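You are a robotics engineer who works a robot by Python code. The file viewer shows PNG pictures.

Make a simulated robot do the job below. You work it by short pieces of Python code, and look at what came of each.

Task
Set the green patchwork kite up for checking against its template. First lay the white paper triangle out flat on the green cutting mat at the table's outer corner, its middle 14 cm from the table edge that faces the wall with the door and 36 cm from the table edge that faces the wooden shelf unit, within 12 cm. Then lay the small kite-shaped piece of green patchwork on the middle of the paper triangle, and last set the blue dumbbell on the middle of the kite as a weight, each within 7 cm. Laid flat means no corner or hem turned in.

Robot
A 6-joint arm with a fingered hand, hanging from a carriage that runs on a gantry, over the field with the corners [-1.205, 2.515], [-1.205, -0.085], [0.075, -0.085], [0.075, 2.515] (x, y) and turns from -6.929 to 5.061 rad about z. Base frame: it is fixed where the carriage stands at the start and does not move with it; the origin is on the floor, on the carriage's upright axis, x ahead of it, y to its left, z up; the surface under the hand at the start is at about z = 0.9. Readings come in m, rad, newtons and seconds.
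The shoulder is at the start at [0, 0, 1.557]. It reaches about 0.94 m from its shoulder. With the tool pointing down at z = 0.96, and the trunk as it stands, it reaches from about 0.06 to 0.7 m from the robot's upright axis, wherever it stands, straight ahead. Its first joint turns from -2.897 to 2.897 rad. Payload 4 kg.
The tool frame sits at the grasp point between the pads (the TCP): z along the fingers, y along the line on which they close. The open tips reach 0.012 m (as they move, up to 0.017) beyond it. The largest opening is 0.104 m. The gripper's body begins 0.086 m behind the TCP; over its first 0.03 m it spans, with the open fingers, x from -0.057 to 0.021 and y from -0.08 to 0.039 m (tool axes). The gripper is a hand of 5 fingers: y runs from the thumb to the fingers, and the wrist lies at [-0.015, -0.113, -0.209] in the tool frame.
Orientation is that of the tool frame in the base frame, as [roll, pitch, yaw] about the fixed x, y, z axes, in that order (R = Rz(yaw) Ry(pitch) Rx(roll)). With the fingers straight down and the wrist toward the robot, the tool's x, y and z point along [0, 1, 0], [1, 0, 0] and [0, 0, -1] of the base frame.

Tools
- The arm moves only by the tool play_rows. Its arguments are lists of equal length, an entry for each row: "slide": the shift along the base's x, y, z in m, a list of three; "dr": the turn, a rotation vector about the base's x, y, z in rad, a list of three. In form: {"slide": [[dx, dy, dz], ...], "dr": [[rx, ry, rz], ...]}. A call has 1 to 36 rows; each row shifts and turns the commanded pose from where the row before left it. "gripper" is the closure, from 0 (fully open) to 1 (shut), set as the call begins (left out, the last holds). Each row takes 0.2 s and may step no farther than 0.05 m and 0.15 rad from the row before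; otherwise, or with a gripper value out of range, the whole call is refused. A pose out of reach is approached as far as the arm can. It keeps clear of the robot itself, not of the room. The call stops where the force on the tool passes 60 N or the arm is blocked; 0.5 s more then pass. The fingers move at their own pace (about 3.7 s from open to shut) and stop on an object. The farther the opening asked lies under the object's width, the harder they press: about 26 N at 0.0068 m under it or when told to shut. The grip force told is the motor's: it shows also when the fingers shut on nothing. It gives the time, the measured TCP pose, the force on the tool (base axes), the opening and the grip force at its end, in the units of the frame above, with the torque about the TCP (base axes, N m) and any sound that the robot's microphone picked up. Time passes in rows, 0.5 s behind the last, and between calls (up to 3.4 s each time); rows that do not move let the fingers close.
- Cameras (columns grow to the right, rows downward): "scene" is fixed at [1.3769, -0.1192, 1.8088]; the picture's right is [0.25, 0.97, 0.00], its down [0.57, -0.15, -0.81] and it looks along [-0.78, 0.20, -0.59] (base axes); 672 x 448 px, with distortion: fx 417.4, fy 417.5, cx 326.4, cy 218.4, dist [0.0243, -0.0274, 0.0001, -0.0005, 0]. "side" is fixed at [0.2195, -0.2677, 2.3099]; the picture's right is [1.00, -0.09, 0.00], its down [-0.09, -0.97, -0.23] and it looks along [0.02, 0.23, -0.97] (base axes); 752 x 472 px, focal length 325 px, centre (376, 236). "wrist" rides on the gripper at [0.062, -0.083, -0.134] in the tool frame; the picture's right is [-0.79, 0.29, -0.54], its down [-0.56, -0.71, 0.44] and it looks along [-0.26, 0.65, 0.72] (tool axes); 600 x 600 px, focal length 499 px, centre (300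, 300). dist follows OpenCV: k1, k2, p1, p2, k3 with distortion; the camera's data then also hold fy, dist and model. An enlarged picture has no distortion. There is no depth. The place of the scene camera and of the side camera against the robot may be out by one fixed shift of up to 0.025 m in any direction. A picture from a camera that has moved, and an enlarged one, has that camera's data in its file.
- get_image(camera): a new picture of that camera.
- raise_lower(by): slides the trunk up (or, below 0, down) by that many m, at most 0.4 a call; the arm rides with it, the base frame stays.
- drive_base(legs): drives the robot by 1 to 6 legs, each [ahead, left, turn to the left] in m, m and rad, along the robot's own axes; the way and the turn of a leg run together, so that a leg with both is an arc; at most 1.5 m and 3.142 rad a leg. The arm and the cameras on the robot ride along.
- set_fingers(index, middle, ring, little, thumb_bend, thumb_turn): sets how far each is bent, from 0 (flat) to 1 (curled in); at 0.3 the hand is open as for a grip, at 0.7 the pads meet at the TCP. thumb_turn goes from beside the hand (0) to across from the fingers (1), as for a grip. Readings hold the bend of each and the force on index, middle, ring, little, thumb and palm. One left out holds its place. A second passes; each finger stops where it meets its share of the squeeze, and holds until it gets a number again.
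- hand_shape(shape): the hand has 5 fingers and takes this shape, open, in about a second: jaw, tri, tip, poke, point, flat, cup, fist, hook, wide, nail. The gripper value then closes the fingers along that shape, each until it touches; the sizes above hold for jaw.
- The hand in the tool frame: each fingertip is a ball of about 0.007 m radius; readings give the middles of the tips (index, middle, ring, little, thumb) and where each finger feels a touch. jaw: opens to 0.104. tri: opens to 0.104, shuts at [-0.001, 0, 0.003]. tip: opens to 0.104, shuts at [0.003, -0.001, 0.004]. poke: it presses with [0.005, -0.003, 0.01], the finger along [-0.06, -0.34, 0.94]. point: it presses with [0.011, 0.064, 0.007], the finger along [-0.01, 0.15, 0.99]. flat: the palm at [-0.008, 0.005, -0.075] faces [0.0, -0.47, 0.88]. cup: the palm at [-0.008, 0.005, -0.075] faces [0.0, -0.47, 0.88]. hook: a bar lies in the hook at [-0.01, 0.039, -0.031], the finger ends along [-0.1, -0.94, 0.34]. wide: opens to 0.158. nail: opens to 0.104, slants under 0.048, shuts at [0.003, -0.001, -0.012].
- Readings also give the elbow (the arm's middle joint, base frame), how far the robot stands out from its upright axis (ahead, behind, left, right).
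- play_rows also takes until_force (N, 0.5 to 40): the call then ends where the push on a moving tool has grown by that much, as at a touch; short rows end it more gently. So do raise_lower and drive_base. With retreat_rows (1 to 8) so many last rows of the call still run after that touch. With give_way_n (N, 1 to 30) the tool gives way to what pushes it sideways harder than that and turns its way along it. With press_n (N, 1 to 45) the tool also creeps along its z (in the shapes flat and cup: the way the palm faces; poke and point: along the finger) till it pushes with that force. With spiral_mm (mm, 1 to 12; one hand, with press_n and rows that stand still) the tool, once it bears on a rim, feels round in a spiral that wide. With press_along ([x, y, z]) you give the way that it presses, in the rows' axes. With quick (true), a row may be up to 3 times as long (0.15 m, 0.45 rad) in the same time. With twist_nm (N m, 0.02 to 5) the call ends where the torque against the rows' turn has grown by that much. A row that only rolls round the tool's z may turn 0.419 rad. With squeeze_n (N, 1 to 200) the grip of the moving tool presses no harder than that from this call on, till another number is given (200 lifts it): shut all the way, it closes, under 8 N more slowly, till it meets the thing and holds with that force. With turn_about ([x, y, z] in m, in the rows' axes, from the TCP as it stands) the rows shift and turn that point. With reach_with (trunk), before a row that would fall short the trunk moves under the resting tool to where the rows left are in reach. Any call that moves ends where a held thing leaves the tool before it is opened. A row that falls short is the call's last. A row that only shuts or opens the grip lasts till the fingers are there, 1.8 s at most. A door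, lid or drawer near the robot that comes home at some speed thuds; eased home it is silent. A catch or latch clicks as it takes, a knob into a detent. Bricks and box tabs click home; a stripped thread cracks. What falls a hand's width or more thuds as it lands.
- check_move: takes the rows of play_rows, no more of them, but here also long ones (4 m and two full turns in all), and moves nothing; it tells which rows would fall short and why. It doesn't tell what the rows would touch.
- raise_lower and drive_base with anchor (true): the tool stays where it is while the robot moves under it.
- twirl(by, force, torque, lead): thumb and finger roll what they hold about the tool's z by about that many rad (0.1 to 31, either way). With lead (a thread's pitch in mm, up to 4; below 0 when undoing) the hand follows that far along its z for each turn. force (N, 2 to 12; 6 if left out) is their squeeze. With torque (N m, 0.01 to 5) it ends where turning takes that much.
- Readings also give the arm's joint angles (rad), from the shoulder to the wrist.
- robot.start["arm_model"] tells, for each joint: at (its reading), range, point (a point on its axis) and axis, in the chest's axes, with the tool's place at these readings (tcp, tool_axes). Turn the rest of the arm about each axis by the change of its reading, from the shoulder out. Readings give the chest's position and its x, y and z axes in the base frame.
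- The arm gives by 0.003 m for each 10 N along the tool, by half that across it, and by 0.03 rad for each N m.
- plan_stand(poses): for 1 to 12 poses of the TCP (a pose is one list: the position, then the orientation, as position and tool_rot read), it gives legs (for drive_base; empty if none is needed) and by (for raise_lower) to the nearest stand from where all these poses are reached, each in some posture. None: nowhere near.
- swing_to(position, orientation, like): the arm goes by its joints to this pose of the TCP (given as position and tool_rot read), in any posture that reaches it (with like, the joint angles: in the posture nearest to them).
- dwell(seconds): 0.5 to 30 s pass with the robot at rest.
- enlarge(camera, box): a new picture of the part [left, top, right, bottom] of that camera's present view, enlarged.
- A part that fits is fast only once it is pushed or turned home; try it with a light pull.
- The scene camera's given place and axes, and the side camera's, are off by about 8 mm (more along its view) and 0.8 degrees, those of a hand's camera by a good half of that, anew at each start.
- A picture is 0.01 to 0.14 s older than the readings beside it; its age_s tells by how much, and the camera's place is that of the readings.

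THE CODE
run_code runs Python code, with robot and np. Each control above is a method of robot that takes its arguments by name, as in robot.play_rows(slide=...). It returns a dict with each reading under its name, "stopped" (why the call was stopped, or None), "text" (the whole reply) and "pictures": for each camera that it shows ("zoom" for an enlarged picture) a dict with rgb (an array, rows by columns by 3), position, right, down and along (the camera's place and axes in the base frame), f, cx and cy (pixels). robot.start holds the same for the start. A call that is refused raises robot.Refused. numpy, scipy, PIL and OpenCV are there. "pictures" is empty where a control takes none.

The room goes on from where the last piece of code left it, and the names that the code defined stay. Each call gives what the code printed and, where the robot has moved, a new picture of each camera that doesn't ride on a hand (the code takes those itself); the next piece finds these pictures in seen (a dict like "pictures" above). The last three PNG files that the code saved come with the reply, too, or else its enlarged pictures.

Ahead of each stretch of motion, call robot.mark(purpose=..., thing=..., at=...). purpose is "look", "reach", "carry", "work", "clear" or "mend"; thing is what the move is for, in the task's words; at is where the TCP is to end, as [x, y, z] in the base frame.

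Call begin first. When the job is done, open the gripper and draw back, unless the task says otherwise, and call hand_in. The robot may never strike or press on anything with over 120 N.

Request:
begin()

```text
The code runs in /workdir/runs/start0.
time: 0.0
position: [0.4682, -0.1404, 1.1992]
tool_rot: [-3.141, 0.0, 1.57]
ft_force: [-0.3, 0.2, -1.1]
moment: [-0.01, -0.01, -0.01]
width: 0.1038
gripper_force: 0.1
shape: jaw
bend: [0.3, 0.3, 0.3, 0.3, 0.3, 0.98]
finger forces: [0.0, 0.0, 0.0, 0.0, 0.0, 0.1]
fingertips: [[0.0107, 0.059, 0.0035], [-0.0104, 0.0588, 0.0045], [-0.0313, 0.0588, 0.0], [-0.0553, 0.0547, -0.0177], [0.0001, -0.0584, 0.002]]
joint angles: [0.281, 0.307, 0.0, 2.091, 0.703, -1.831, -0.913]
elbow: [0.1434, -0.0407, 1.2084]
trunk travel left (down, up): [-0.507, 0.091]
robot x, y, heading: [0.0012, -0.0006, 0.0]
stands out: [0.544, 0.094, 0.094, 0.209]
chest position: [-0.0, -0.0001, 1.5575]
chest axes: [[1.0, 0.0, 0.0], [0.0, 1.0, 0.0], [0.0, 0.0, 1.0]]
at 0 s; pictures: scene, side
```

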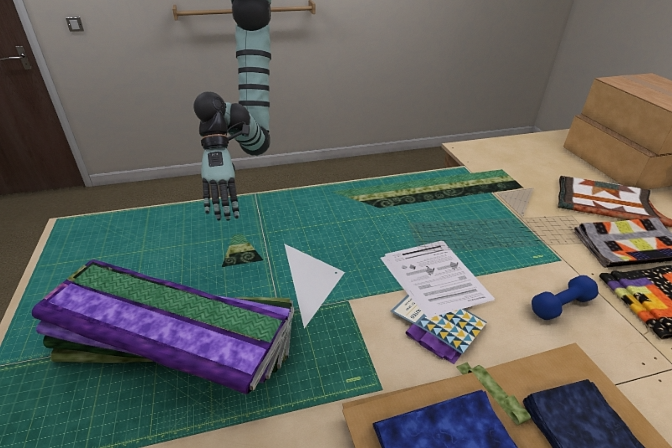

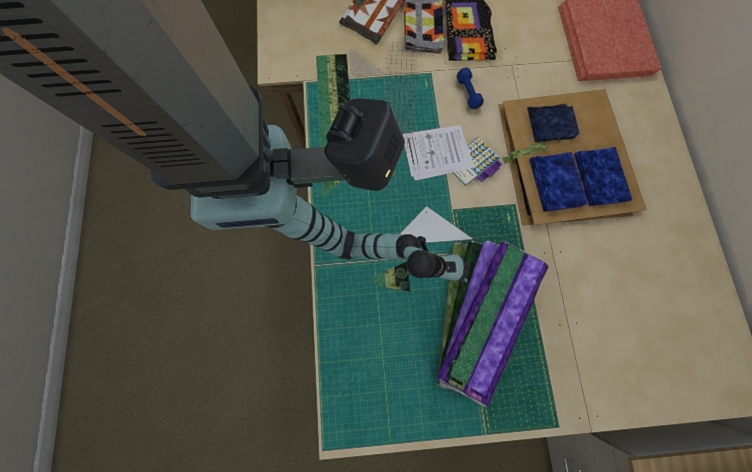

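```python
from PIL import Image
import json
print(robot.start.keys())
for k,v in robot.start.items():
    if k not in ('pictures','text'): print(k, v)
for c,p in robot.start['pictures'].items():
    print(c, {k:v for k,v in p.items() if k!='rgb'})
r=robot.enlarge(camera='scene', box=[200,210,380,340])
r=robot.enlarge(camera='side', box=[340,180,500,320])
r=robot.get_image(camera='wrist')
p=r['pictures']['wrist']
print({k:v for k,v in p.items() if k!='rgb'})
```

```text
dict_keys(['stopped', 'text', 'time', 'position', 'tool_rot', 'ft_force', 'moment', 'width', 'gripper_force', 'shape', 'bend', 'finger forces', 'fingertips', 'joint angles', 'elbow', 'trunk travel left (down, up)', 'robot x, y, heading', 'stands out', 'chest position', 'chest axes', 'pictures', 'arm_model'])
stopped None
time 0.0
position [0.4682, -0.1404, 1.1992]
tool_rot [-3.141, 0.0, 1.57]
ft_force [-0.3, 0.2, -1.1]
moment [-0.01, -0.01, -0.01]
width 0.1038
gripper_force 0.1
shape jaw
bend [0.3, 0.3, 0.3, 0.3, 0.3, 0.98]
finger forces [0.0, 0.0, 0.0, 0.0, 0.0, 0.1]
fingertips [[0.0107, 0.059, 0.0035], [-0.0104, 0.0588, 0.0045], [-0.0313, 0.0588, 0.0], [-0.0553, 0.0547, -0.0177], [0.0001, -0.0584, 0.002]]
joint angles [0.281, 0.307, 0.0, 2.091, 0.703, -1.831, -0.913]
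elbow [0.1434, -0.0407, 1.2084]
trunk travel left (down, up) [-0.507, 0.091]
robot x, y, heading [0.0012, -0.0006, 0.0]
stands out [0.544, 0.094, 0.094, 0.209]
chest position [-0.0, -0.0001, 1.5575]
chest axes [[1.0, 0.0, 0.0], [0.0, 1.0, 0.0], [0.0, 0.0, 1.0]]
arm_model {'at': [0.28065, 0.30648, 0.0, 2.09073, 0.70389, -1.8305, -0.91333], 'range': [[-2.86234, 2.86234], [-1.15192, 2.16421], [0.0, 0.0], [0.03491, 2.56563], [-1.46608, 1.46608], [-2.00713, 2.00713], [-3.00197, 3.00197]], 'point': [[0.0, 0.0, 0.1028], [0.0, 0.0, 0.0], [0.0327, -0.0094, -0.1075], [0.1433, -0.0413, -0.347], [0.33, -0.0951, -0.1916], [0.3548, -0.1549, -0.1478], [0.3969, -0.1549, -0.2037]], 'axis': [[0.0, 0.0, -1.0], [-0.277, -0.9609, 0.0], [0.0, 0.0, 0.0], [-0.277, -0.9609, 0.0], [0.7067, -0.2037, -0.6776], [-0.6325, -0.6111, -0.476], [0.6015, -0.0004, -0.7988]], 'slides': [False, False, False, False, False, False, False], 'tcp': [0.4682, -0.14, -0.357], 'tool_axes': [[0.0003, 1.0, -0.0003], [1.0, -0.0003, -0.0003], [-0.0003, -0.0003, -1.0]]}
scene {'position': array([ 1.3769, -0.1192,  1.8088]), 'right': array([0.251, 0.968, 0.   ]), 'down': array([ 0.5712, -0.1481, -0.8073]), 'along': array([-0.7815,  0.2026, -0.5901]), 'f': 417.4, 'cx': 326.4, 'cy': 218.4, 'fy': 417.5, 'dist': array([ 0.0243, -0.0274,  0.0001, -0.0005,  0.    ]), 'model': 'radial', 'age_s': 0.046}
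wrist {'position': array([ 0.3849, -0.0788,  1.334 ]), 'right': array([ 0.2894, -0.7889,  0.542 ]), 'down': array([-0.7053, -0.5587, -0.4365]), 'along': array([ 0.6472, -0.2559, -0.7181]), 'f': 498.8, 'cx': 300.0, 'cy': 300.0, 'age_s': 0.032}
side {'position': array([ 0.2195, -0.2677,  2.3099]), 'right': array([ 0.9962, -0.0874,  0.    ]), 'down': array([-0.0851, -0.9703, -0.2264]), 'along': array([ 0.0198,  0.2255, -0.974 ]), 'f': 325.2, 'cx': 376.0, 'cy': 236.0, 'age_s': 0.019}
{'position': array([ 0.3849, -0.0788,  1.334 ]), 'right': array([ 0.2894, -0.7889,  0.542 ]), 'down': array([-0.7053, -0.5587, -0.4365]), 'along': array([ 0.6472, -0.2559, -0.7181]), 'f': 498.8, 'cx': 300.0, 'cy': 300.0, 'age_s': 0.032}
at 0 s; pictures: 002_zoom.png, 003_zoom.png
```

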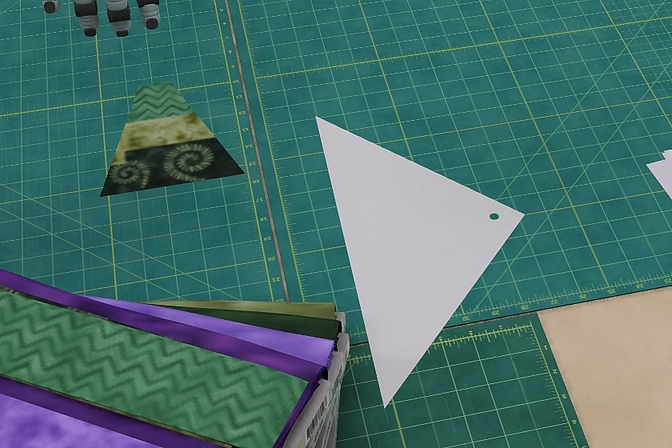

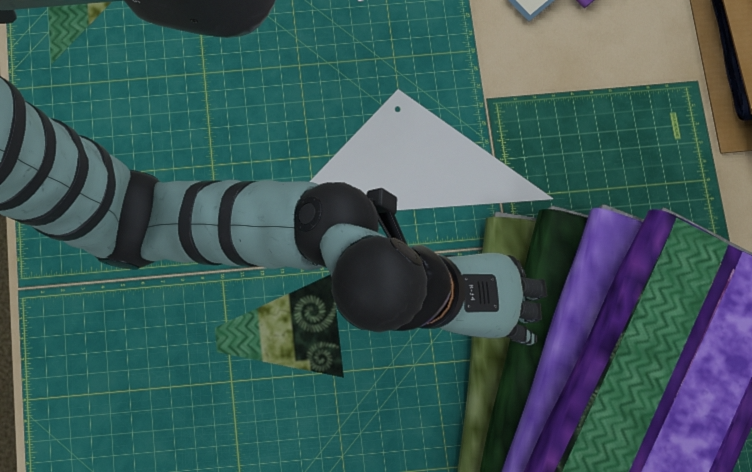

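```python
import cv2
from scipy.spatial.transform import Rotation as Rot
def ray(p,u,v):
    fx=p['f']; fy=p.get('fy',fx)
    if 'dist' in p and p['dist'] is not None:
        K=np.array([[fx,0,p['cx']],[0,fy,p['cy']],[0,0,1.]])
        x,y=cv2.undistortPoints(np.array([[[u,v]]],float),K,np.array(p['dist'],float))[0,0]
    else:
        x=(u-p['cx'])/fx; y=(v-p['cy'])/fy
    d=np.array(p['right'])*x+np.array(p['down'])*y+np.array(p['along'])
    return np.array(p['position'],float), d/np.linalg.norm(d)
def onz(p,u,v,z=0.9):
    o,d=ray(p,u,v); return o+d*(z-o[2])/d[2]
def tri(rays):
    A=np.zeros((3,3));b=np.zeros(3)
    for o,d in rays:
        M=np.eye(3)-np.outer(d,d);A+=M;b+=M@o
    x=np.linalg.solve(A,b)
    return x,[round(float(np.linalg.norm(np.cross(x-o,d))),4) for o,d in rays]
def proj(p,X):
    X=np.array(X,float)-p['position']
    x=X@p['right']/(X@p['along']); y=X@p['down']/(X@p['along'])
    if 'dist' in p:
        k1,k2,p1,p2,k3=p['dist']; r2=x*x+y*y
        s=1+k1*r2+k2*r2*r2+k3*r2**3
        x,y=x*s+2*p1*x*y+p2*(r2+2*x*x), y*s+p1*(r2+2*y*y)+2*p2*x*y
    return np.array([p['cx']+p['f']*x,p['cy']+p.get('fy',p['f'])*y])
def save(p,name,s=1):
    im=Image.fromarray(p['rgb'])
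    if s!=1: im=im.resize((int(im.width*s),int(im.height*s)),Image.LANCZOS)
    im.save(name)
def zoom(cam,box):
    return robot.enlarge(camera=cam,box=box)['pictures']['zoom']
np.set_printoptions(precision=4,suppress=True)
S0=robot.start['pictures']['scene'];D0=robot.start['pictures']['side'];W0=robot.start['pictures']['wrist']
save(S0,'a.png',2);save(D0,'b.png',2);save(W0,'c.png',1.5)
```

```text
at 0 s; pictures: a.png, b.png, c.png
```

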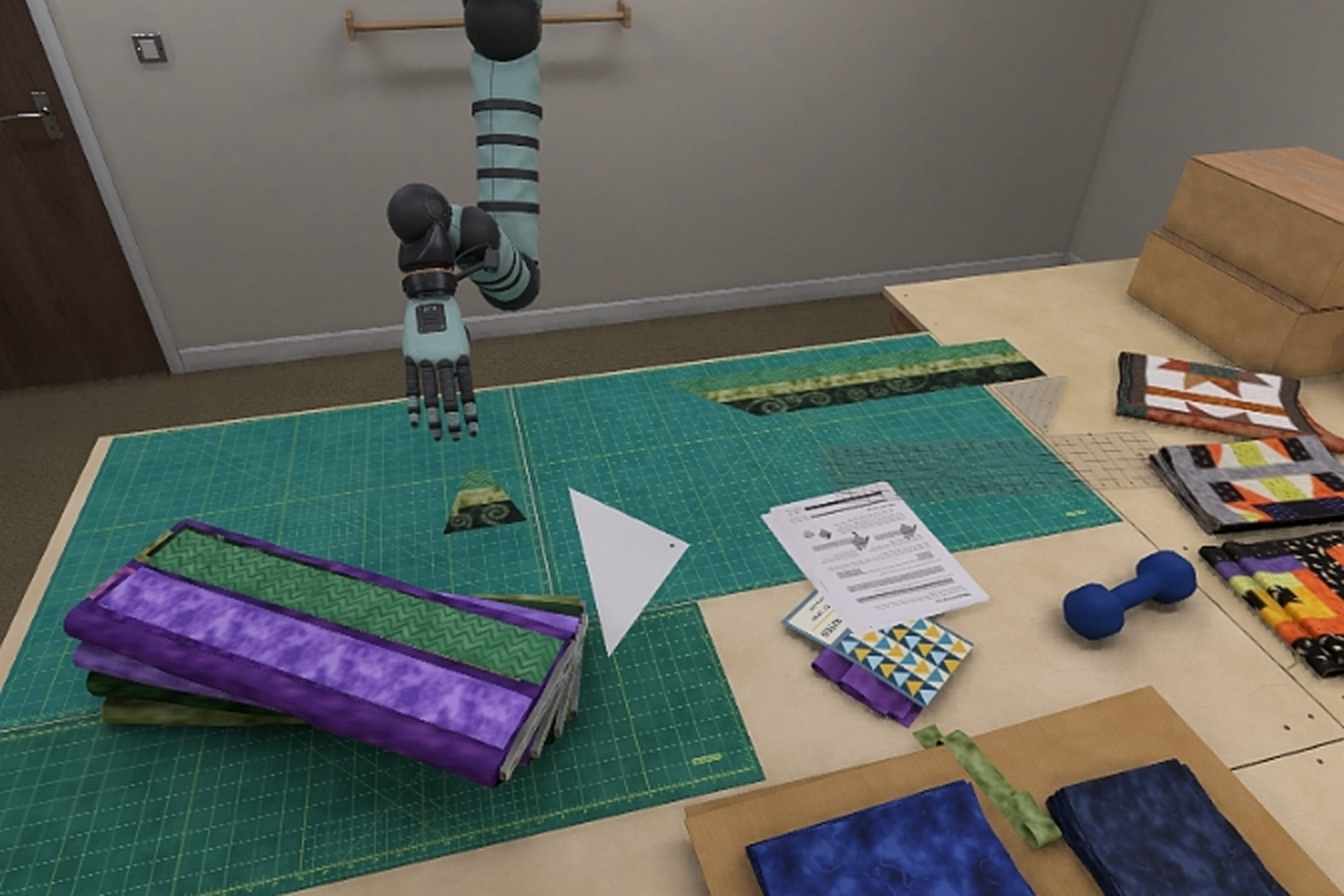

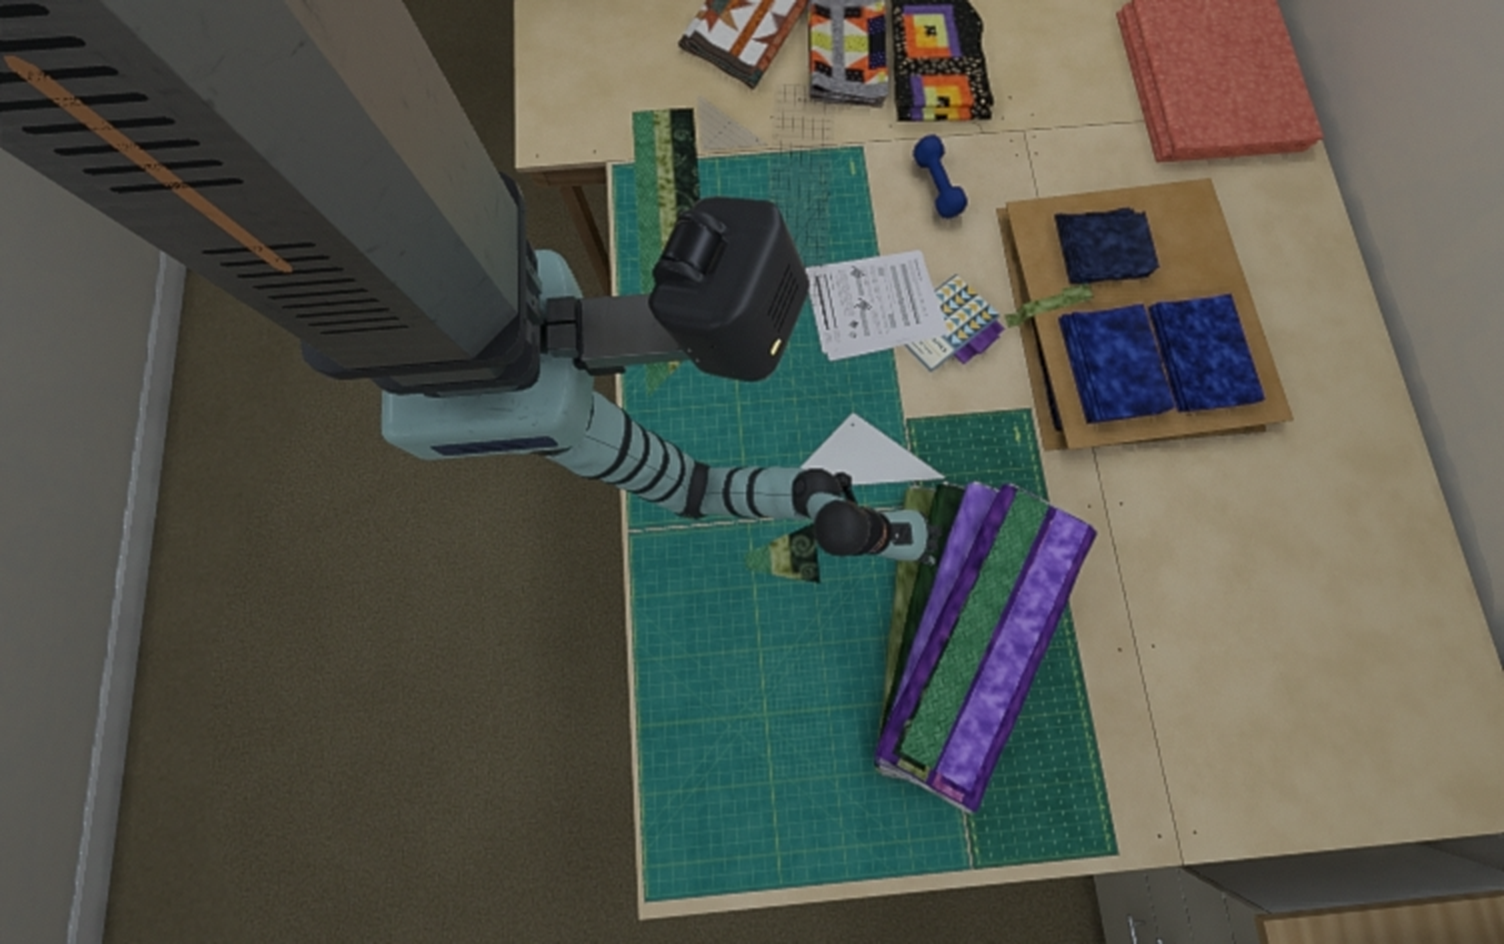

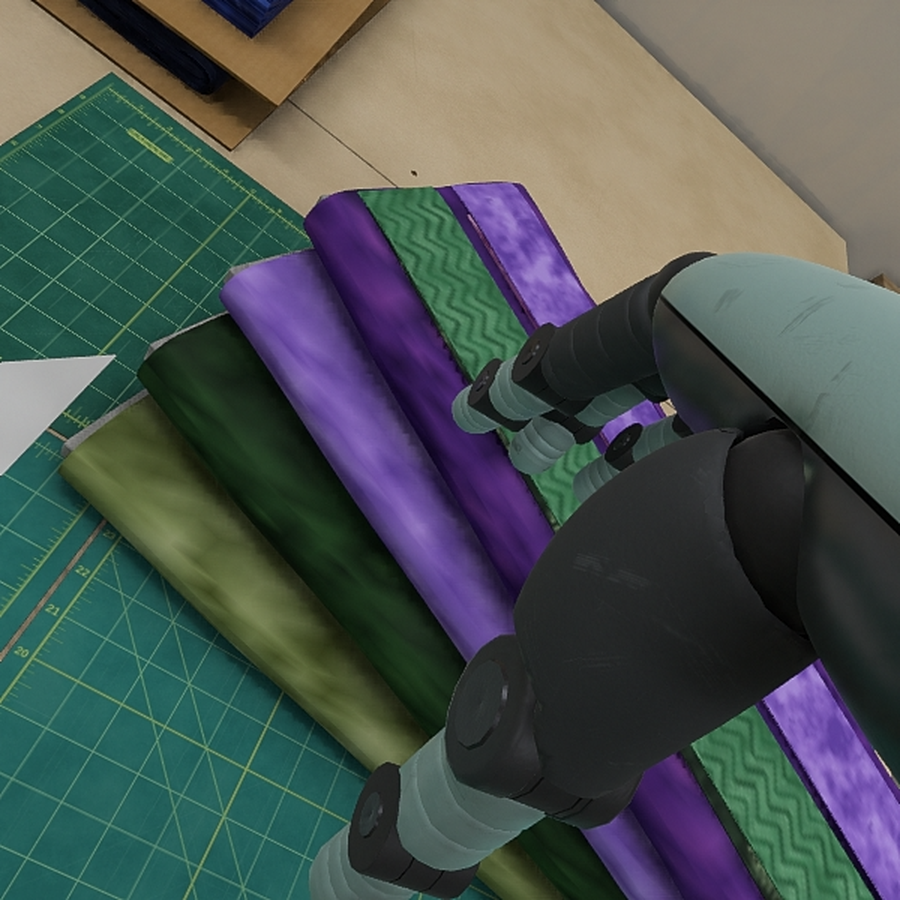

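```python
pairs={'corner':((49.5,218.5),(320,459.5)),
'tri_apex':((344.7,272.5),(426.6,206.6)),
'tri_far':((304.5,328),(472.6,239)),
'mat2corner':((381.8,389.5),(515.5,204.5)),
'mat1corner':((561.5,260.5),(431.5,73)),
'kiteA':((222,266.7),(410,291.5)),
}
for k,(a,b) in pairs.items():
    print(k, onz(S0,*a), onz(D0,*b), tri([ray(S0,*a),ray(D0,*b)]))
print('wrist tri far', onz(W0,116/1.5,355/1.5), 'mat2', onz(W0,112/1.5,72/1.5))
for uv in [(320,459.5),(304,82),(592,433),(750,416)]: print(uv,onz(D0,*uv))
z1=zoom('side',[500,380,752,472])
z2=zoom('scene',[510,255,620,335])
z3=zoom('side',[430,55,510,120])
```

```text
corner [-0.0809 -0.7898  0.9   ] [-0.0429 -0.7998  0.9   ] (array([-0.0394, -0.7801,  0.9273]), [0.0091, 0.0091])
tri_apex [0.4657 0.1763 0.9   ] [0.4893 0.1753 0.9   ] (array([0.4856, 0.1695, 0.9198]), [0.0003, 0.0003])
tri_far [0.6458 0.009  0.9   ] [0.6744 0.0076 0.9   ] (array([0.6663, 0.0041, 0.9252]), [0.0014, 0.0014])
mat2corner [0.868  0.1478 0.9   ] [0.8939 0.1499 0.9   ] (array([0.8818, 0.1415, 0.9249]), [0.001, 0.001])
mat1corner [0.5869 0.8703 0.9   ] [0.6004 0.8742 0.9   ] (array([0.5962, 0.8612, 0.9119]), [0.0027, 0.0027])
kiteA [ 0.3419 -0.1938  0.9   ] [ 0.3719 -0.197   0.9   ] (array([ 0.369 , -0.195 ,  0.9234]), [0.0032, 0.0032])
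wrist tri far [0.6764 0.0014 0.9   ] mat2 [0.8951 0.1449 0.9   ]
(320, 459.5) [-0.0429 -0.7998  0.9   ]
(304, 82) [-0.0415  0.878   0.9   ]
(592, 433) [ 1.0188 -0.8011  0.9   ]
(750, 416) [ 1.6539 -0.7962  0.9   ]
at 0 s; pictures: 005_zoom.png, 006_zoom.png, 007_zoom.png
```

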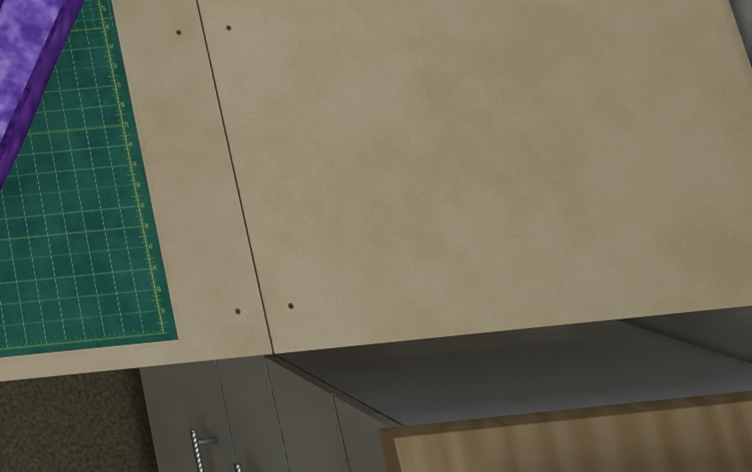

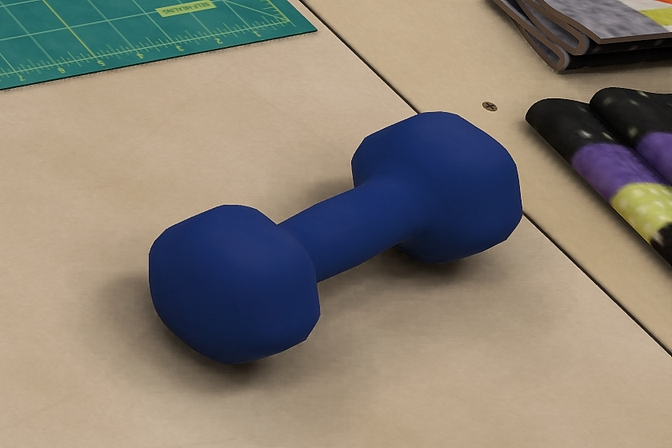

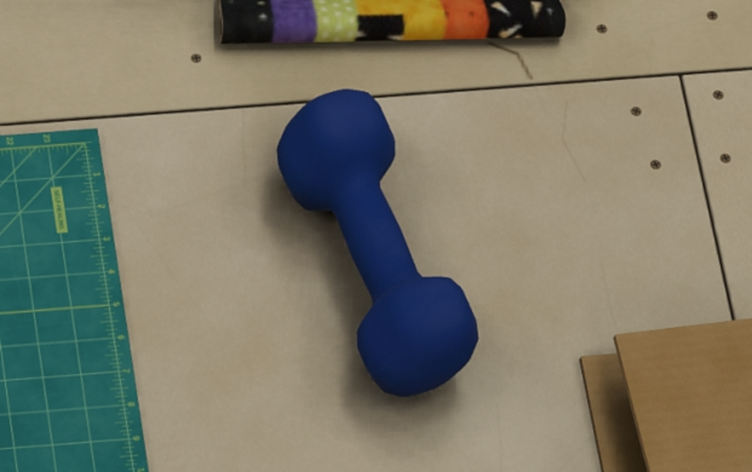

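```python
zt=zoom('scene',[250,235,400,335])
zk=zoom('scene',[200,222,290,282])
zw=zoom('wrist',[0,200,130,330])
```

```text
at 0 s; pictures: 008_zoom.png, 009_zoom.png, 010_zoom.png
```

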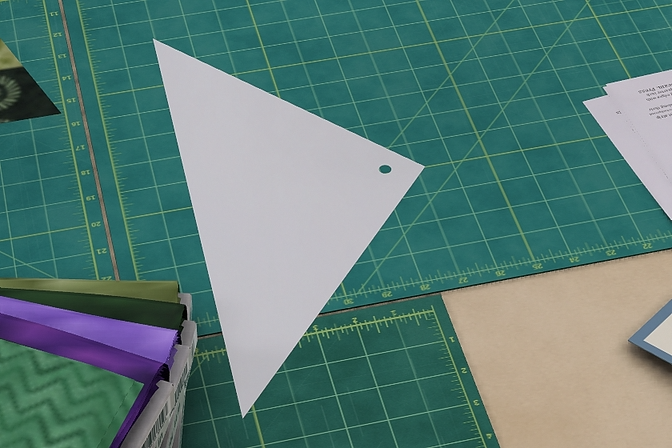

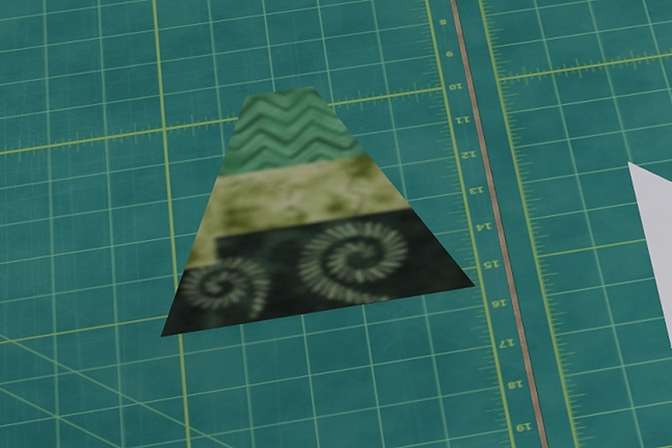

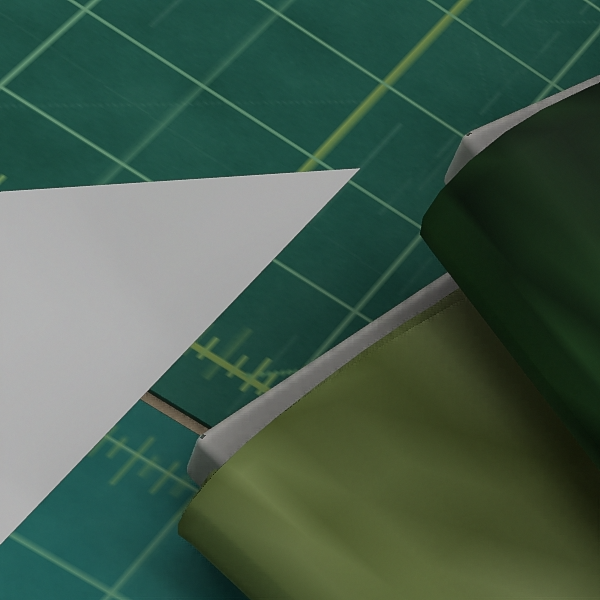

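```python
for n,uv in dict(near=(153,39),apex=(424.5,167),far=(244,418)).items(): print('tri',n,onz(zt,*uv,0.902))
for n,uv in dict(a=(161,336),b=(475,285),c=(314,88),d=(247,95)).items(): print('kite',n,onz(zk,*uv,0.902))
def Rof(r): return Rot.from_euler('xyz',r['tool_rot'])
r=robot.start
tips=Rof(r).apply(np.array(r['fingertips']))+r['position']
print(tips)
zf=zoom('scene',[180,170,270,230])
zs=zoom('side',[360,190,485,300])
from PIL import ImageDraw
def overlay(p,pts,name,s=1,lines=None):
    im=Image.fromarray(p['rgb']).copy()
    if s!=1: im=im.resize((int(im.width*s),int(im.height*s)),Image.LANCZOS)
    d=ImageDraw.Draw(im)
    for X in pts:
        u,v=proj(p,X)*s; d.ellipse([u-2,v-2,u+2,v+2],fill=(255,0,0))
    for L in (lines or []):
        d.line([tuple(proj(p,X)*s) for X in L],fill=(255,255,0))
    im.save(name)
overlay(zf,tips,'a.png');overlay(zs,tips,'b.png',1.5)
print({k:v for k,v in zs.items() if k!='rgb'}, zs['rgb'].shape)
```

```text
tri near [0.2809 0.0168 0.902 ]
tri apex [0.4666 0.1762 0.902 ]
tri far [0.6486 0.0084 0.902 ]
kite a [ 0.3456 -0.1951  0.902 ]
kite b [ 0.3468 -0.0616  0.902 ]
kite c [ 0.1904 -0.1163  0.902 ]
kite d [ 0.1878 -0.1471  0.902 ]
[[ 0.5272 -0.1297  1.1957]
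 [ 0.527  -0.1508  1.1947]
 [ 0.527  -0.1717  1.1992]
 [ 0.5229 -0.1957  1.2169]
 [ 0.4098 -0.1403  1.1972]]
{'position': array([ 0.2195, -0.2677,  2.3099]), 'right': array([ 0.9962, -0.0874,  0.    ]), 'down': array([-0.0851, -0.9703, -0.2264]), 'along': array([ 0.0198,  0.2255, -0.974 ]), 'f': 1395.3, 'cx': 176.5, 'cy': 197.4, 'age_s': 0.019} (472, 752, 3)
at 0 s; pictures: a.png, b.png
```

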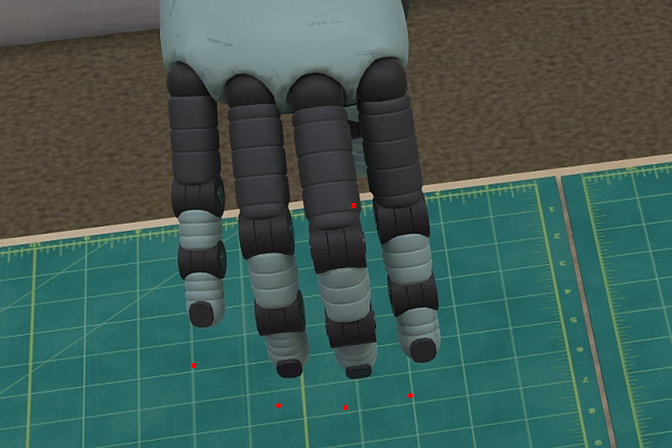

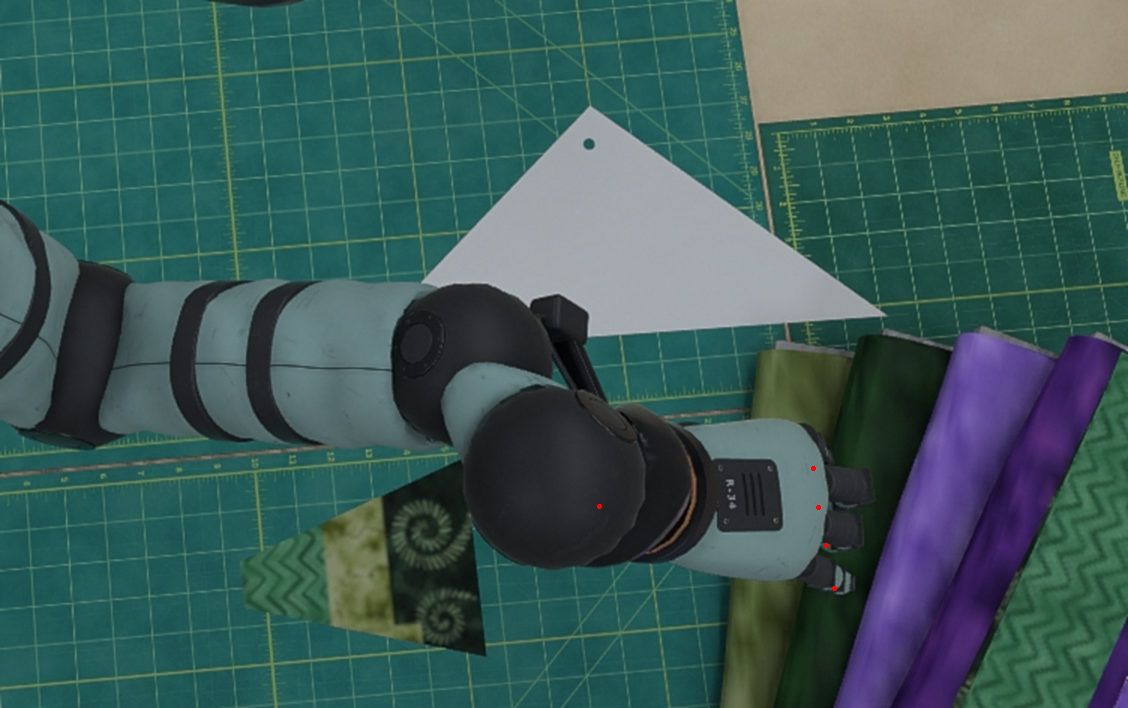

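```python
zc1=zoom('scene',[20,195,132,270])
zc2=zoom('side',[300,390,425,469])
zc3=zoom('scene',[310,350,422,425])
```

```text
at 0 s; pictures: 013_zoom.png, 014_zoom.png, 015_zoom.png
```

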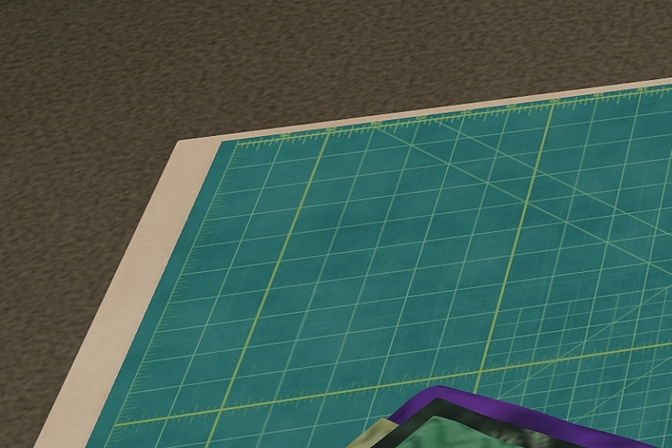

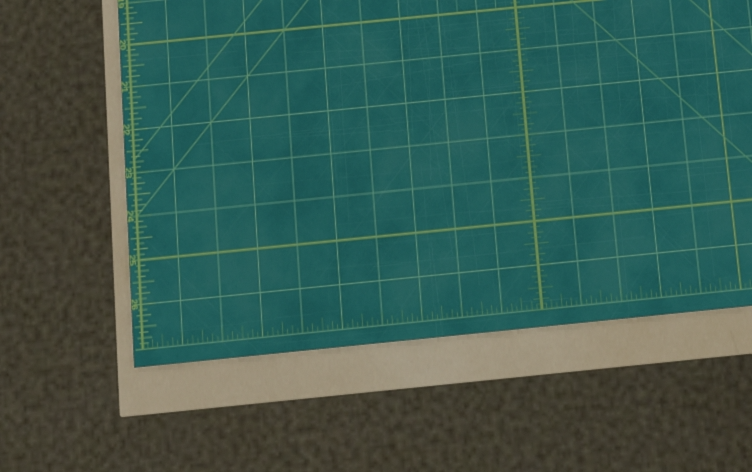

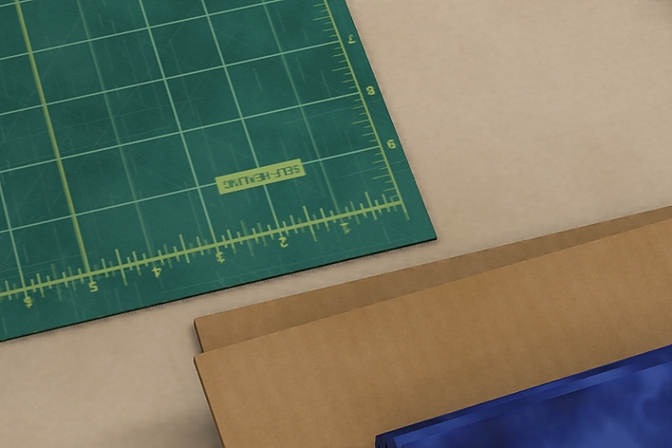

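```python
from scipy.optimize import least_squares
obs={ # name:(dz above mat top,[(cam,pic,u,v)])
'apex':(0.001,[('s',zt,424.5,167),('d',zs,590/1.5,106/1.5)]),
'far':(0.001,[('s',zt,244,418),('d',zs,886/1.5,316/1.5),('w',zw,360,169)]),
'hole':(0.001,[('s',zt,385,169.5),('d',zs,589/1.5,144/1.5)]),
'ka':(0.001,[('s',zk,161,336),('d',zs,487/1.5,657/1.5)]),
'm2a':(0,[('s',zt,441,293),('d',zs,760/1.5,124/1.5)]),
'm2b':(0,[('s',zc3,437,238),('d',D0,515.5,204.3),('w',W0,112/1.5,72/1.5)]),
'm1':(0,[('s',z2,317,30),('d',z3,97,129)]),
'screw':(-0.002,[('s',z2,489,106),('d',z3,196,58)]),
'corner':(-0.002,[('s',zc1,177,141),('d',zc2,120,417)]),
'm0':(0,[('s',zc1,222,141),('d',zc2,134,367)]),
'g1':(0,[('s',zc1,221,410),('d',zc2,534,221)]),
}
fixed=[('s',zf,421,347,tips[0]),('s',zf,356,364,tips[1]),('s',zf,289,361,tips[2]),('s',zf,204,312,tips[3])]
def corr(p,x):
    q=dict(p);R=Rot.from_rotvec(x[3:6])
    q['position']=np.array(p['position'])+x[:3]
    for k in('right','down','along'): q[k]=R.apply(p[k])
    return q
def corrw(p,x):
    M=np.array([p['right'],p['down'],p['along']]).T
    return corr(p,np.r_[M@x[:3],M@x[3:]])
def fit(zprior=0.9,zs_=0.01):
    names=list(obs)
    def cams(x): return {'s':np.r_[x[0:3]+x[18:21],x[3:6]],'d':np.r_[x[6:9]+x[18:21],x[9:12]],'w':x[12:18]}
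    def cc(c,p,C): return corrw(p,C[c]) if c=='w' else corr(p,C[c])
    def res(x):
        C=cams(x);zt_=x[21];out=[]
        for i,n in enumerate(names):
            X=np.r_[x[22+2*i:24+2*i],zt_+obs[n][0]]
            for c,p,u,v in obs[n][1]:
                out+=list((proj(cc(c,p,C),X)-[u,v])/p['f']/0.001)
        for c,p,u,v,X in fixed: out+=list((proj(cc(c,p,C),X)-[u,v])/p['f']/0.002)
        out+=list(x[0:3]/0.007)+list(x[3:6]/0.01)+list(x[6:9]/0.007)+list(x[9:12]/0.01)+list(x[12:15]/0.004)+list(x[15:18]/0.006)+list(x[18:21]/0.012)+[(zt_-zprior)/zs_]
        return np.array(out)
    x0=np.zeros(22+2*len(names));x0[21]=0.9
    for i,n in enumerate(names):
        c,p,u,v=obs[n][1][0];x0[22+2*i:24+2*i]=onz(p,u,v)[:2]
    s=least_squares(res,x0)
    print('cost',s.cost,'z',s.x[21],'sd',np.sqrt(np.diag(np.linalg.inv(s.jac.T@s.jac)))[21:24])
    for i,n in enumerate(names): print(n,s.x[22+2*i:24+2*i])
    return cams(s.x),s.x[21]
CAL,ZT=fit()
print(CAL)
def cs(p): return corr(p,CAL['s'])
def cd(p): return corr(p,CAL['d'])
def cw(p): return corrw(p,CAL['w'])
TRI=np.array([onz(cs(zt),*uv,ZT+.001) for uv in [(153,39),(424.5,167),(244,418)]]);print(TRI,TRI.mean(0))
KITE=np.array([onz(cs(zk),*uv,ZT+.001) for uv in [(161,336),(475,285),(314,88),(247,95)]]);print(KITE)
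```

```text
cost 5.631758366163626 z 0.9051235576986059 sd [0.004  0.0042 0.0031]
apex [0.4898 0.1685]
far [0.6715 0.0032]
hole [0.4857 0.1413]
ka [ 0.3757 -0.1997]
m2a [0.6046 0.1461]
m2b [0.8882 0.1453]
m1 [0.6014 0.857 ]
screw [0.6765 0.9087]
corner [-0.0369 -0.7902]
m0 [-0.0264 -0.7622]
g1 [ 0.2347 -0.7012]
{'s': array([ 0.0133,  0.0007, -0.0053,  0.0028, -0.0024,  0.009 ]), 'd': array([ 0.0049,  0.0018, -0.0187, -0.0001,  0.0003, -0.002 ]), 'w': array([-0.0023, -0.0007, -0.001 , -0.0003, -0.0017,  0.0022])}
[[0.3093 0.0085 0.9061]
 [0.4903 0.1677 0.9061]
 [0.6716 0.0036 0.9061]] [0.4904 0.06   0.9061]
[[ 0.3755 -0.2001  0.9061]
 [ 0.3751 -0.0683  0.9061]
 [ 0.2218 -0.1237  0.9061]
 [ 0.2197 -0.1541  0.9061]]
at 0 s; pictures: none, as the robot has not moved
```

```python
AM=robot.start['arm_model']
Q0=np.array(AM['at']);PT=np.array(AM['point']);AX=np.array(AM['axis']);RG=np.array(AM['range'])
TA=np.array(AM['tool_axes']).T
act=[0,1,3,4,5,6]
def fk(q):
    R=np.eye(3);t=np.zeros(3);pts=[]
    for i in range(7):
        pts.append(R@PT[i]+t)
        if i==2: continue
        Ri=Rot.from_rotvec(AX[i]/np.linalg.norm(AX[i])*(q[i]-Q0[i])).as_matrix()
        t=t+R@(PT[i]-Ri@PT[i]);R=R@Ri
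    return R@np.array(AM['tcp'])+t,R@TA,np.array(pts)
RD=Rot.from_matrix(np.array([[0,1,0],[1,0,0],[0,0,-1.]]))
def RY(yaw,pitch=0,roll=0): # yaw deg of thumb->fingers; pitch>0 lowers the finger side
    return Rot.from_euler('z',yaw,degrees=True)*Rot.from_euler('y',pitch,degrees=True)*Rot.from_euler('x',roll,degrees=True)*RD
def ik(P,R,chest,q0):
    Rm=R.as_matrix()
    def f(x):
        q=np.zeros(7);q[act]=x
        p,M,_=fk(q)
        return np.r_[p+chest-P,0.3*Rot.from_matrix(M@Rm.T).as_rotvec()]
    s=least_squares(f,np.clip(np.array(q0)[act],RG[act,0]+1e-4,RG[act,1]-1e-4),bounds=(RG[act,0],RG[act,1]))
    q=np.zeros(7);q[act]=s.x
    return q,np.linalg.norm(s.fun)
for chest in [(0,0,1.5575),(-0.2,0,1.5575),(-0.2,-0.08,1.5575)]:
    print(chest);q=Q0
    for P,y in [((0.44,-0.05,1.05),-35),((0.42,0.047,0.92),-73),((0.3,0.06,0.92),-60),((0.2,0.02,0.92),-35),((0.14,-0.07,0.92),-5),((0.125,-0.2,0.92),14),((0.125,-0.35,0.92),17),((0.125,-0.5,0.92),17)]:
        q,e=ik(np.array(P),RY(y),np.array(chest),q);print(P,y,q.round(2),round(e,4),(fk(q)[2][3:,2]+chest[2]).round(2))
```

```text
(0, 0, 1.5575)
(0.44, -0.05, 1.05) -35 [-0.24  0.12  0.    1.87  1.47 -1.1  -0.72] 0.0027 [1.19 1.25 1.26 1.2 ]
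(0.42, 0.047, 0.92) -73 [-0.56  0.34  0.    0.98  1.47 -0.95  0.45] 0.0166 [1.22 1.12 1.12 1.06]
(0.3, 0.06, 0.92) -60 [-0.78 -0.09  0.    1.52  1.47 -0.96  0.38] 0.0431 [1.18 1.11 1.11 1.05]
(0.2, 0.02, 0.92) -35 [-1.17 -0.5   0.    1.88  1.47 -0.96  0.37] 0.0174 [1.21 1.13 1.13 1.07]
(0.14, -0.07, 0.92) -5 [-1.15 -0.99  0.    2.01  0.77 -0.61  0.66] 0.0 [1.32 1.16 1.13 1.07]
(0.125, -0.2, 0.92) 14 [-1.38 -1.15  0.    1.66  0.66 -0.18  0.91] 0.0485 [1.37 1.14 1.08 1.03]
(0.125, -0.35, 0.92) 17 [-1.47 -1.15  0.    0.96  0.73  0.45  1.41] 0.0505 [1.37 1.14 1.08 1.03]
(0.125, -0.5, 0.92) 17 [-1.5  -1.05  0.    0.34  0.84  0.73  1.79] 0.0133 [1.34 1.18 1.14 1.08]
(-0.2, 0, 1.5575)
(0.44, -0.05, 1.05) -35 [-0.11  0.57  0.    1.12  0.84 -1.01 -0.15] 0.0 [1.26 1.25 1.26 1.2 ]
(0.42, 0.047, 0.92) -73 [-0.34  0.88  0.    0.1   0.85 -0.71  0.94] 0.0447 [1.35 1.18 1.15 1.09]
(0.3, 0.06, 0.92) -60 [-0.5   0.45  0.    0.87  1.22 -0.88  0.41] 0.0 [1.23 1.14 1.13 1.07]
(0.2, 0.02, 0.92) -35 [-0.46 -0.06  0.    1.58  1.02 -0.9   0.07] 0.0 [1.18 1.13 1.13 1.07]
(0.14, -0.07, 0.92) -5 [ 0.42 -0.31  0.    1.82 -0.31 -0.86 -0.03] 0.0 [1.19 1.13 1.13 1.07]
(0.125, -0.2, 0.92) 14 [ 1.06  0.03  0.    1.48 -1.23 -0.91 -0.09] 0.0 [1.18 1.13 1.13 1.07]
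(0.125, -0.35, 0.92) 17 [ 1.23  0.44  0.    0.88 -1.21 -0.87 -0.39] 0.0 [1.23 1.14 1.13 1.07]
(0.125, -0.5, 0.92) 17 [ 1.27  0.88  0.    0.11 -0.83 -0.69 -0.91] 0.0418 [1.35 1.18 1.15 1.09]
(-0.2, -0.08, 1.5575)
(0.44, -0.05, 1.05) -35 [-0.27  0.62  0.    1.03  0.97 -0.97 -0.11] 0.0 [1.27 1.26 1.26 1.2 ]
(0.42, 0.047, 0.92) -73 [-0.46  0.9   0.    0.09  0.86 -0.76  1.03] 0.0626 [1.35 1.19 1.16 1.1 ]
(0.3, 0.06, 0.92) -60 [-0.64  0.6   0.    0.58  1.19 -0.87  0.63] 0.0 [1.27 1.14 1.13 1.07]
(0.2, 0.02, 0.92) -35 [-0.69  0.05  0.    1.45  1.23 -0.91  0.1 ] 0.0 [1.18 1.13 1.13 1.07]
(0.14, -0.07, 0.92) -5 [-0.07 -0.35  0.    1.84  0.14 -0.85  0.02] 0.0 [1.19 1.14 1.13 1.07]
(0.125, -0.2, 0.92) 14 [ 0.89 -0.15  0.    1.67 -1.08 -0.9  -0.07] 0.0 [1.18 1.13 1.13 1.07]
(0.125, -0.35, 0.92) 17 [ 1.16  0.22  0.    1.23 -1.3  -0.9  -0.2 ] 0.0 [1.2  1.13 1.13 1.07]
(0.125, -0.5, 0.92) 17 [ 1.26  0.73  0.    0.33 -0.99 -0.77 -0.74] 0.0 [1.3  1.15 1.13 1.07]
at 0 s; pictures: none, as the robot has not moved
```

```python
from scipy.interpolate import CubicSpline
def R2(a): a=np.radians(a);return np.array([[np.cos(a),-np.sin(a)],[np.sin(a),np.cos(a)]])
CEN=TRI.mean(0)[:2]; GOAL=np.array([0.108,-0.431])
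G=np.array([0.415,0.048])
def margin(q): return np.min(np.minimum(q-RG[:,0],RG[:,1]-q)[act])
out=[]
for rot in (80,90):
  E=GOAL+R2(rot)@(G-CEN)
  for cx in (-0.12,-0.18,-0.24):
    for cy in (0,-0.08):
      for cz in (1.5575,1.45,1.35):
        for y0 in (-60,-68,-76):
            ch=np.array([cx,cy,cz]);m=[]
            for P,y,q in [(G,y0,[-0.5,0.45,0,0.87,1.22,-0.88,0.41]),((0.27,0.05),y0+20,[-0.5,0.45,0,0.87,1.22,-0.88,0.41]),((0.13,-0.25),y0+rot-18,[1.06,0.03,0,1.48,-1.2,-0.9,0]),(E,y0+rot,[1.2,0.4,0,0.9,-1.2,-0.9,-0.4])]:
                q,e=ik(np.r_[P,0.92],RY(y),ch,q);m.append(margin(q) if e<1e-3 else -e)
            out.append((round(min(m),3),rot,cx,cy,cz,y0,np.round(m,2)))
out.sort(key=lambda t:-t[0])
for o in out[:12]: print(o)
print([o for o in out if o[1]==90][:4]);print([o for o in out if o[4]>1.5][:3])
zg=zoom('scene',[320,160,470,260])
```

```text
(np.float64(0.084), 80, -0.12, -0.08, 1.5575, -60, array([0.3 , 0.08, 0.24, 0.27]))
(np.float64(-0.004), 90, -0.12, -0.08, 1.5575, -60, array([ 0.3 ,  0.08,  0.04, -0.  ]))
(np.float64(-0.008), 80, -0.12, -0.08, 1.5575, -68, array([-0.01, -0.  ,  0.43,  0.24]))
(np.float64(-0.008), 90, -0.12, -0.08, 1.5575, -68, array([-0.01, -0.  ,  0.2 ,  0.31]))
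(np.float64(-0.011), 80, -0.12, 0, 1.5575, -76, array([ 0.02, -0.  ,  0.47, -0.01]))
(np.float64(-0.018), 80, -0.24, 0, 1.45, -60, array([-0.01,  0.02, -0.  , -0.02]))
(np.float64(-0.02), 80, -0.12, -0.08, 1.5575, -76, array([-0.02, -0.02,  0.66,  0.26]))
(np.float64(-0.02), 80, -0.24, 0, 1.45, -68, array([-0.02, -0.01,  0.13, -0.  ]))
(np.float64(-0.02), 90, -0.12, -0.08, 1.5575, -76, array([-0.02, -0.02,  0.38,  0.27]))
(np.float64(-0.024), 80, -0.12, 0, 1.5575, -68, array([ 0.36,  0.09,  0.3 , -0.02]))
(np.float64(-0.024), 90, -0.24, 0, 1.45, -68, array([-0.02, -0.01, -0.01, -0.02]))
(np.float64(-0.025), 80, -0.18, 0, 1.45, -60, array([ 0.15, -0.02, -0.03, -0.01]))
[(np.float64(-0.004), 90, -0.12, -0.08, 1.5575, -60, array([ 0.3 ,  0.08,  0.04, -0.  ])), (np.float64(-0.008), 90, -0.12, -0.08, 1.5575, -68, array([-0.01, -0.  ,  0.2 ,  0.31])), (np.float64(-0.02), 90, -0.12, -0.08, 1.5575, -76, array([-0.02, -0.02,  0.38,  0.27])), (np.float64(-0.024), 90, -0.24, 0, 1.45, -68, array([-0.02, -0.01, -0.01, -0.02]))]
[(np.float64(0.084), 80, -0.12, -0.08, 1.5575, -60, array([0.3 , 0.08, 0.24, 0.27])), (np.float64(-0.004), 90, -0.12, -0.08, 1.5575, -60, array([ 0.3 ,  0.08,  0.04, -0.  ])), (np.float64(-0.008), 80, -0.12, -0.08, 1.5575, -68, array([-0.01, -0.  ,  0.43,  0.24]))]
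at 0 s; pictures: 016_zoom.png
```

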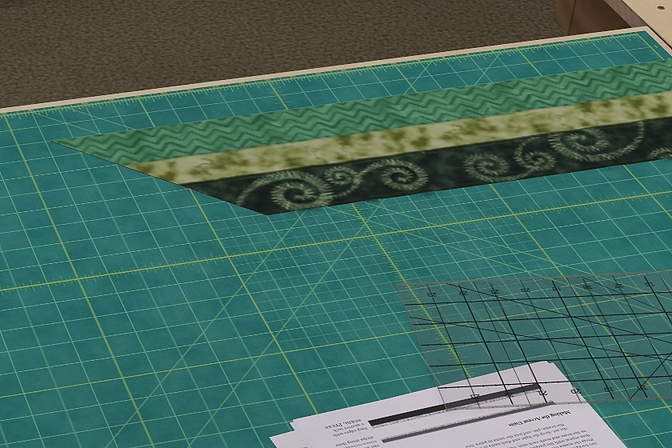

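```python
STRIP=np.array([onz(cs(zg),*uv,ZT) for uv in [(52,141),(267,214),(672,160),(672,62)]]);print(STRIP)
def seg_d(p,a,b):
    t=np.clip((p-a)@(b-a)/((b-a)@(b-a)),0,1);return np.linalg.norm(p-a-t*(b-a))
def poly_d(P,Q):
    return min(min(seg_d(p,Q[i-1],Q[i]) for p in P for i in range(len(Q))),min(seg_d(p,P[i-1],P[i]) for p in Q for i in range(len(P))))
# yaw range as a function of radius / trunk height / lean
for cz in (1.62,1.5575,1.48):
  for lean in (0,10,-10):
    row=[]
    for rad in (0.3,0.4,0.5,0.55,0.6,0.65):
        lim=[]
        for sg in(-1,1):
            q=np.array([0,0.2,0,1.3,0,-0.9,0]);ok=None
            for y in range(0,130,5):
                q,e=ik(np.array([rad,0,0.92]),RY(sg*y,0,sg*lean),np.array([0,0,cz]),q)
                if e>1e-3 or margin(q)<0.06: break
                ok=sg*y
            lim.append(ok)
        row.append((rad,*lim))
    print(cz,lean,row)
```

```text
[[0.0315 0.2447 0.9051]
 [0.1847 0.3919 0.9051]
 [0.1908 0.7662 0.9051]
 [0.0367 0.8535 0.9051]]
1.62 0 [(0.3, -60, 65), (0.4, -115, 100), (0.5, -75, 60), (0.55, -55, 40), (0.6, -30, 20), (0.65, None, None)]
1.62 10 [(0.3, -50, 55), (0.4, -95, 80), (0.5, -55, 45), (0.55, -35, 25), (0.6, -10, 5), (0.65, None, None)]
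1.62 -10 [(0.3, -75, 75), (0.4, -125, 115), (0.5, -85, 75), (0.55, -70, 60), (0.6, -45, 35), (0.65, None, None)]
1.5575 0 [(0.3, -45, 40), (0.4, -55, 60), (0.5, -90, 80), (0.55, -75, 65), (0.6, -55, 45), (0.65, -30, 20)]
1.5575 10 [(0.3, -30, 30), (0.4, -45, 45), (0.5, -75, 60), (0.55, -55, 45), (0.6, -40, 30), (0.65, -15, 5)]
1.5575 -10 [(0.3, -55, 55), (0.4, -70, 70), (0.5, -105, 95), (0.55, -90, 80), (0.6, -70, 60), (0.65, -50, 40)]
1.48 0 [(0.3, -25, 20), (0.4, -35, 30), (0.5, -50, 50), (0.55, -65, 80), (0.6, -75, 65), (0.65, -55, 45)]
1.48 10 [(0.3, -10, 10), (0.4, -20, 20), (0.5, -35, 40), (0.55, -75, 60), (0.6, -55, 45), (0.65, -40, 30)]
1.48 -10 [(0.3, -40, 35), (0.4, -50, 45), (0.5, -60, 65), (0.55, -75, 95), (0.6, -90, 80), (0.65, -70, 60)]
at 0 s; pictures: none, as the robot has not moved
```

```python
from scipy.interpolate import PchipInterpolator
G=np.array([0.425,0.052])
def spline_path(W,step=0.02,ease=True,wts=None):
    W=np.array(W,float)
    d=np.r_[0,np.cumsum(np.linalg.norm(np.diff(W,axis=0)*(wts if wts is not None else 1),axis=1))]
    f=CubicSpline(d,W,bc_type='natural') if len(W)>2 else (lambda s: W[0]+np.outer(s/d[-1],W[1]-W[0]))
    n=max(2,int(np.ceil(d[-1]/step))+ (2 if ease else 0))
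    v=np.ones(n)
    if ease and n>4: v[0]=v[-1]=0.33;v[1]=v[-2]=0.7
    s=np.r_[0,np.cumsum(v)]/v.sum()*d[-1]
    return f(s)
E=GOAL+R2(85)@(G-CEN);print(E)
WP=[(*G,0),(0.35,0.056,16),(0.27,0.04,35),(0.185,-0.025,57),(0.128,-0.13,72),(0.107,-0.25,78),(0.103,-0.37,82),(*E,85)]
PATH=spline_path(WP,0.024,wts=np.array([1,1,0]))
print(len(PATH))
def tri_at(p,G=G): return (TRI[:,:2]-G)@R2(p[2]).T+p[:2]
print('kite',min(poly_d(tri_at(p),KITE[:,:2]) for p in PATH),'strip',min(poly_d(tri_at(p),STRIP[:,:2]) for p in PATH),'minx',min(tri_at(p)[:,0].min() for p in PATH))
res=[]
for cx in(-0.09,-0.11,-0.13):
  for cy in(-0.03,-0.055,-0.08):
    for y0 in(-65,-70,-75,-80):
        q=np.array([-0.5,0.45,0,0.87,1.22,-0.88,0.41]);m=[]
        for p in PATH[::2].tolist()+[PATH[-1]]:
            q,e=ik(np.r_[p[:2],0.92],RY(y0+p[2]),np.array([cx,cy,1.5575]),q);m.append(margin(q) if e<3e-4 else -e*10)
        res.append((round(min(m),3),cx,cy,y0,np.round(m,2)))
res.sort(key=lambda t:-t[0])
for o in res[:6]: print(o)
L=[np.c_[np.r_[tri_at(p),tri_at(p)[:1]],[ZT]*4] for p in PATH[::3].tolist()+[PATH[-1]]]
overlay(cd(D0),np.c_[PATH[:,:2],[ZT]*len(PATH)],'a.png',2,L)
```

```text
[ 0.1102 -0.4968]
35
kite 0.0353421783084331 strip 0.1755517231410742 minx -0.0027153326874607697
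(np.float64(-0.038), -0.09, -0.03, -80, array([-0.03,  0.19,  0.01, -0.04,  0.04,  0.23,  0.57,  0.58,  0.57,
        0.42,  0.16,  0.04, -0.01, -0.01,  0.03,  0.12,  0.25,  0.35,
        0.35]))
(np.float64(-0.097), -0.09, -0.055, -80, array([-0.1 ,  0.24,  0.01, -0.08, -0.01,  0.14,  0.41,  0.59,  0.53,
        0.53,  0.21,  0.06, -0.01, -0.04, -0.01,  0.07,  0.18,  0.25,
        0.25]))
(np.float64(-0.107), -0.09, -0.03, -75, array([ 0.25,  0.18,  0.05,  0.04,  0.14,  0.36,  0.65,  0.57,  0.59,
        0.28,  0.06, -0.05, -0.11, -0.1 , -0.02,  0.09,  0.25,  0.31,
        0.31]))
(np.float64(-0.112), -0.11, -0.03, -70, array([ 0.16,  0.27,  0.16,  0.17,  0.29,  0.55,  0.67,  0.62,  0.64,
        0.28,  0.06, -0.06, -0.11, -0.1 , -0.01,  0.11,  0.3 , -0.04,
       -0.04]))
(np.float64(-0.145), -0.09, -0.08, -75, array([-0.09,  0.26,  0.05, -0.02,  0.02,  0.16,  0.42,  0.59,  0.52,
        0.5 ,  0.16, -0.01, -0.1 , -0.14, -0.13, -0.04,  0.08,  0.16,
        0.16]))
(np.float64(-0.167), -0.09, -0.08, -80, array([-0.17,  0.14,  0.03, -0.1 , -0.07,  0.06,  0.28,  0.62,  0.51,
        0.55,  0.28,  0.09,  0.  , -0.05, -0.04,  0.02,  0.11,  0.17,
        0.17]))
at 0 s; pictures: a.png
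```

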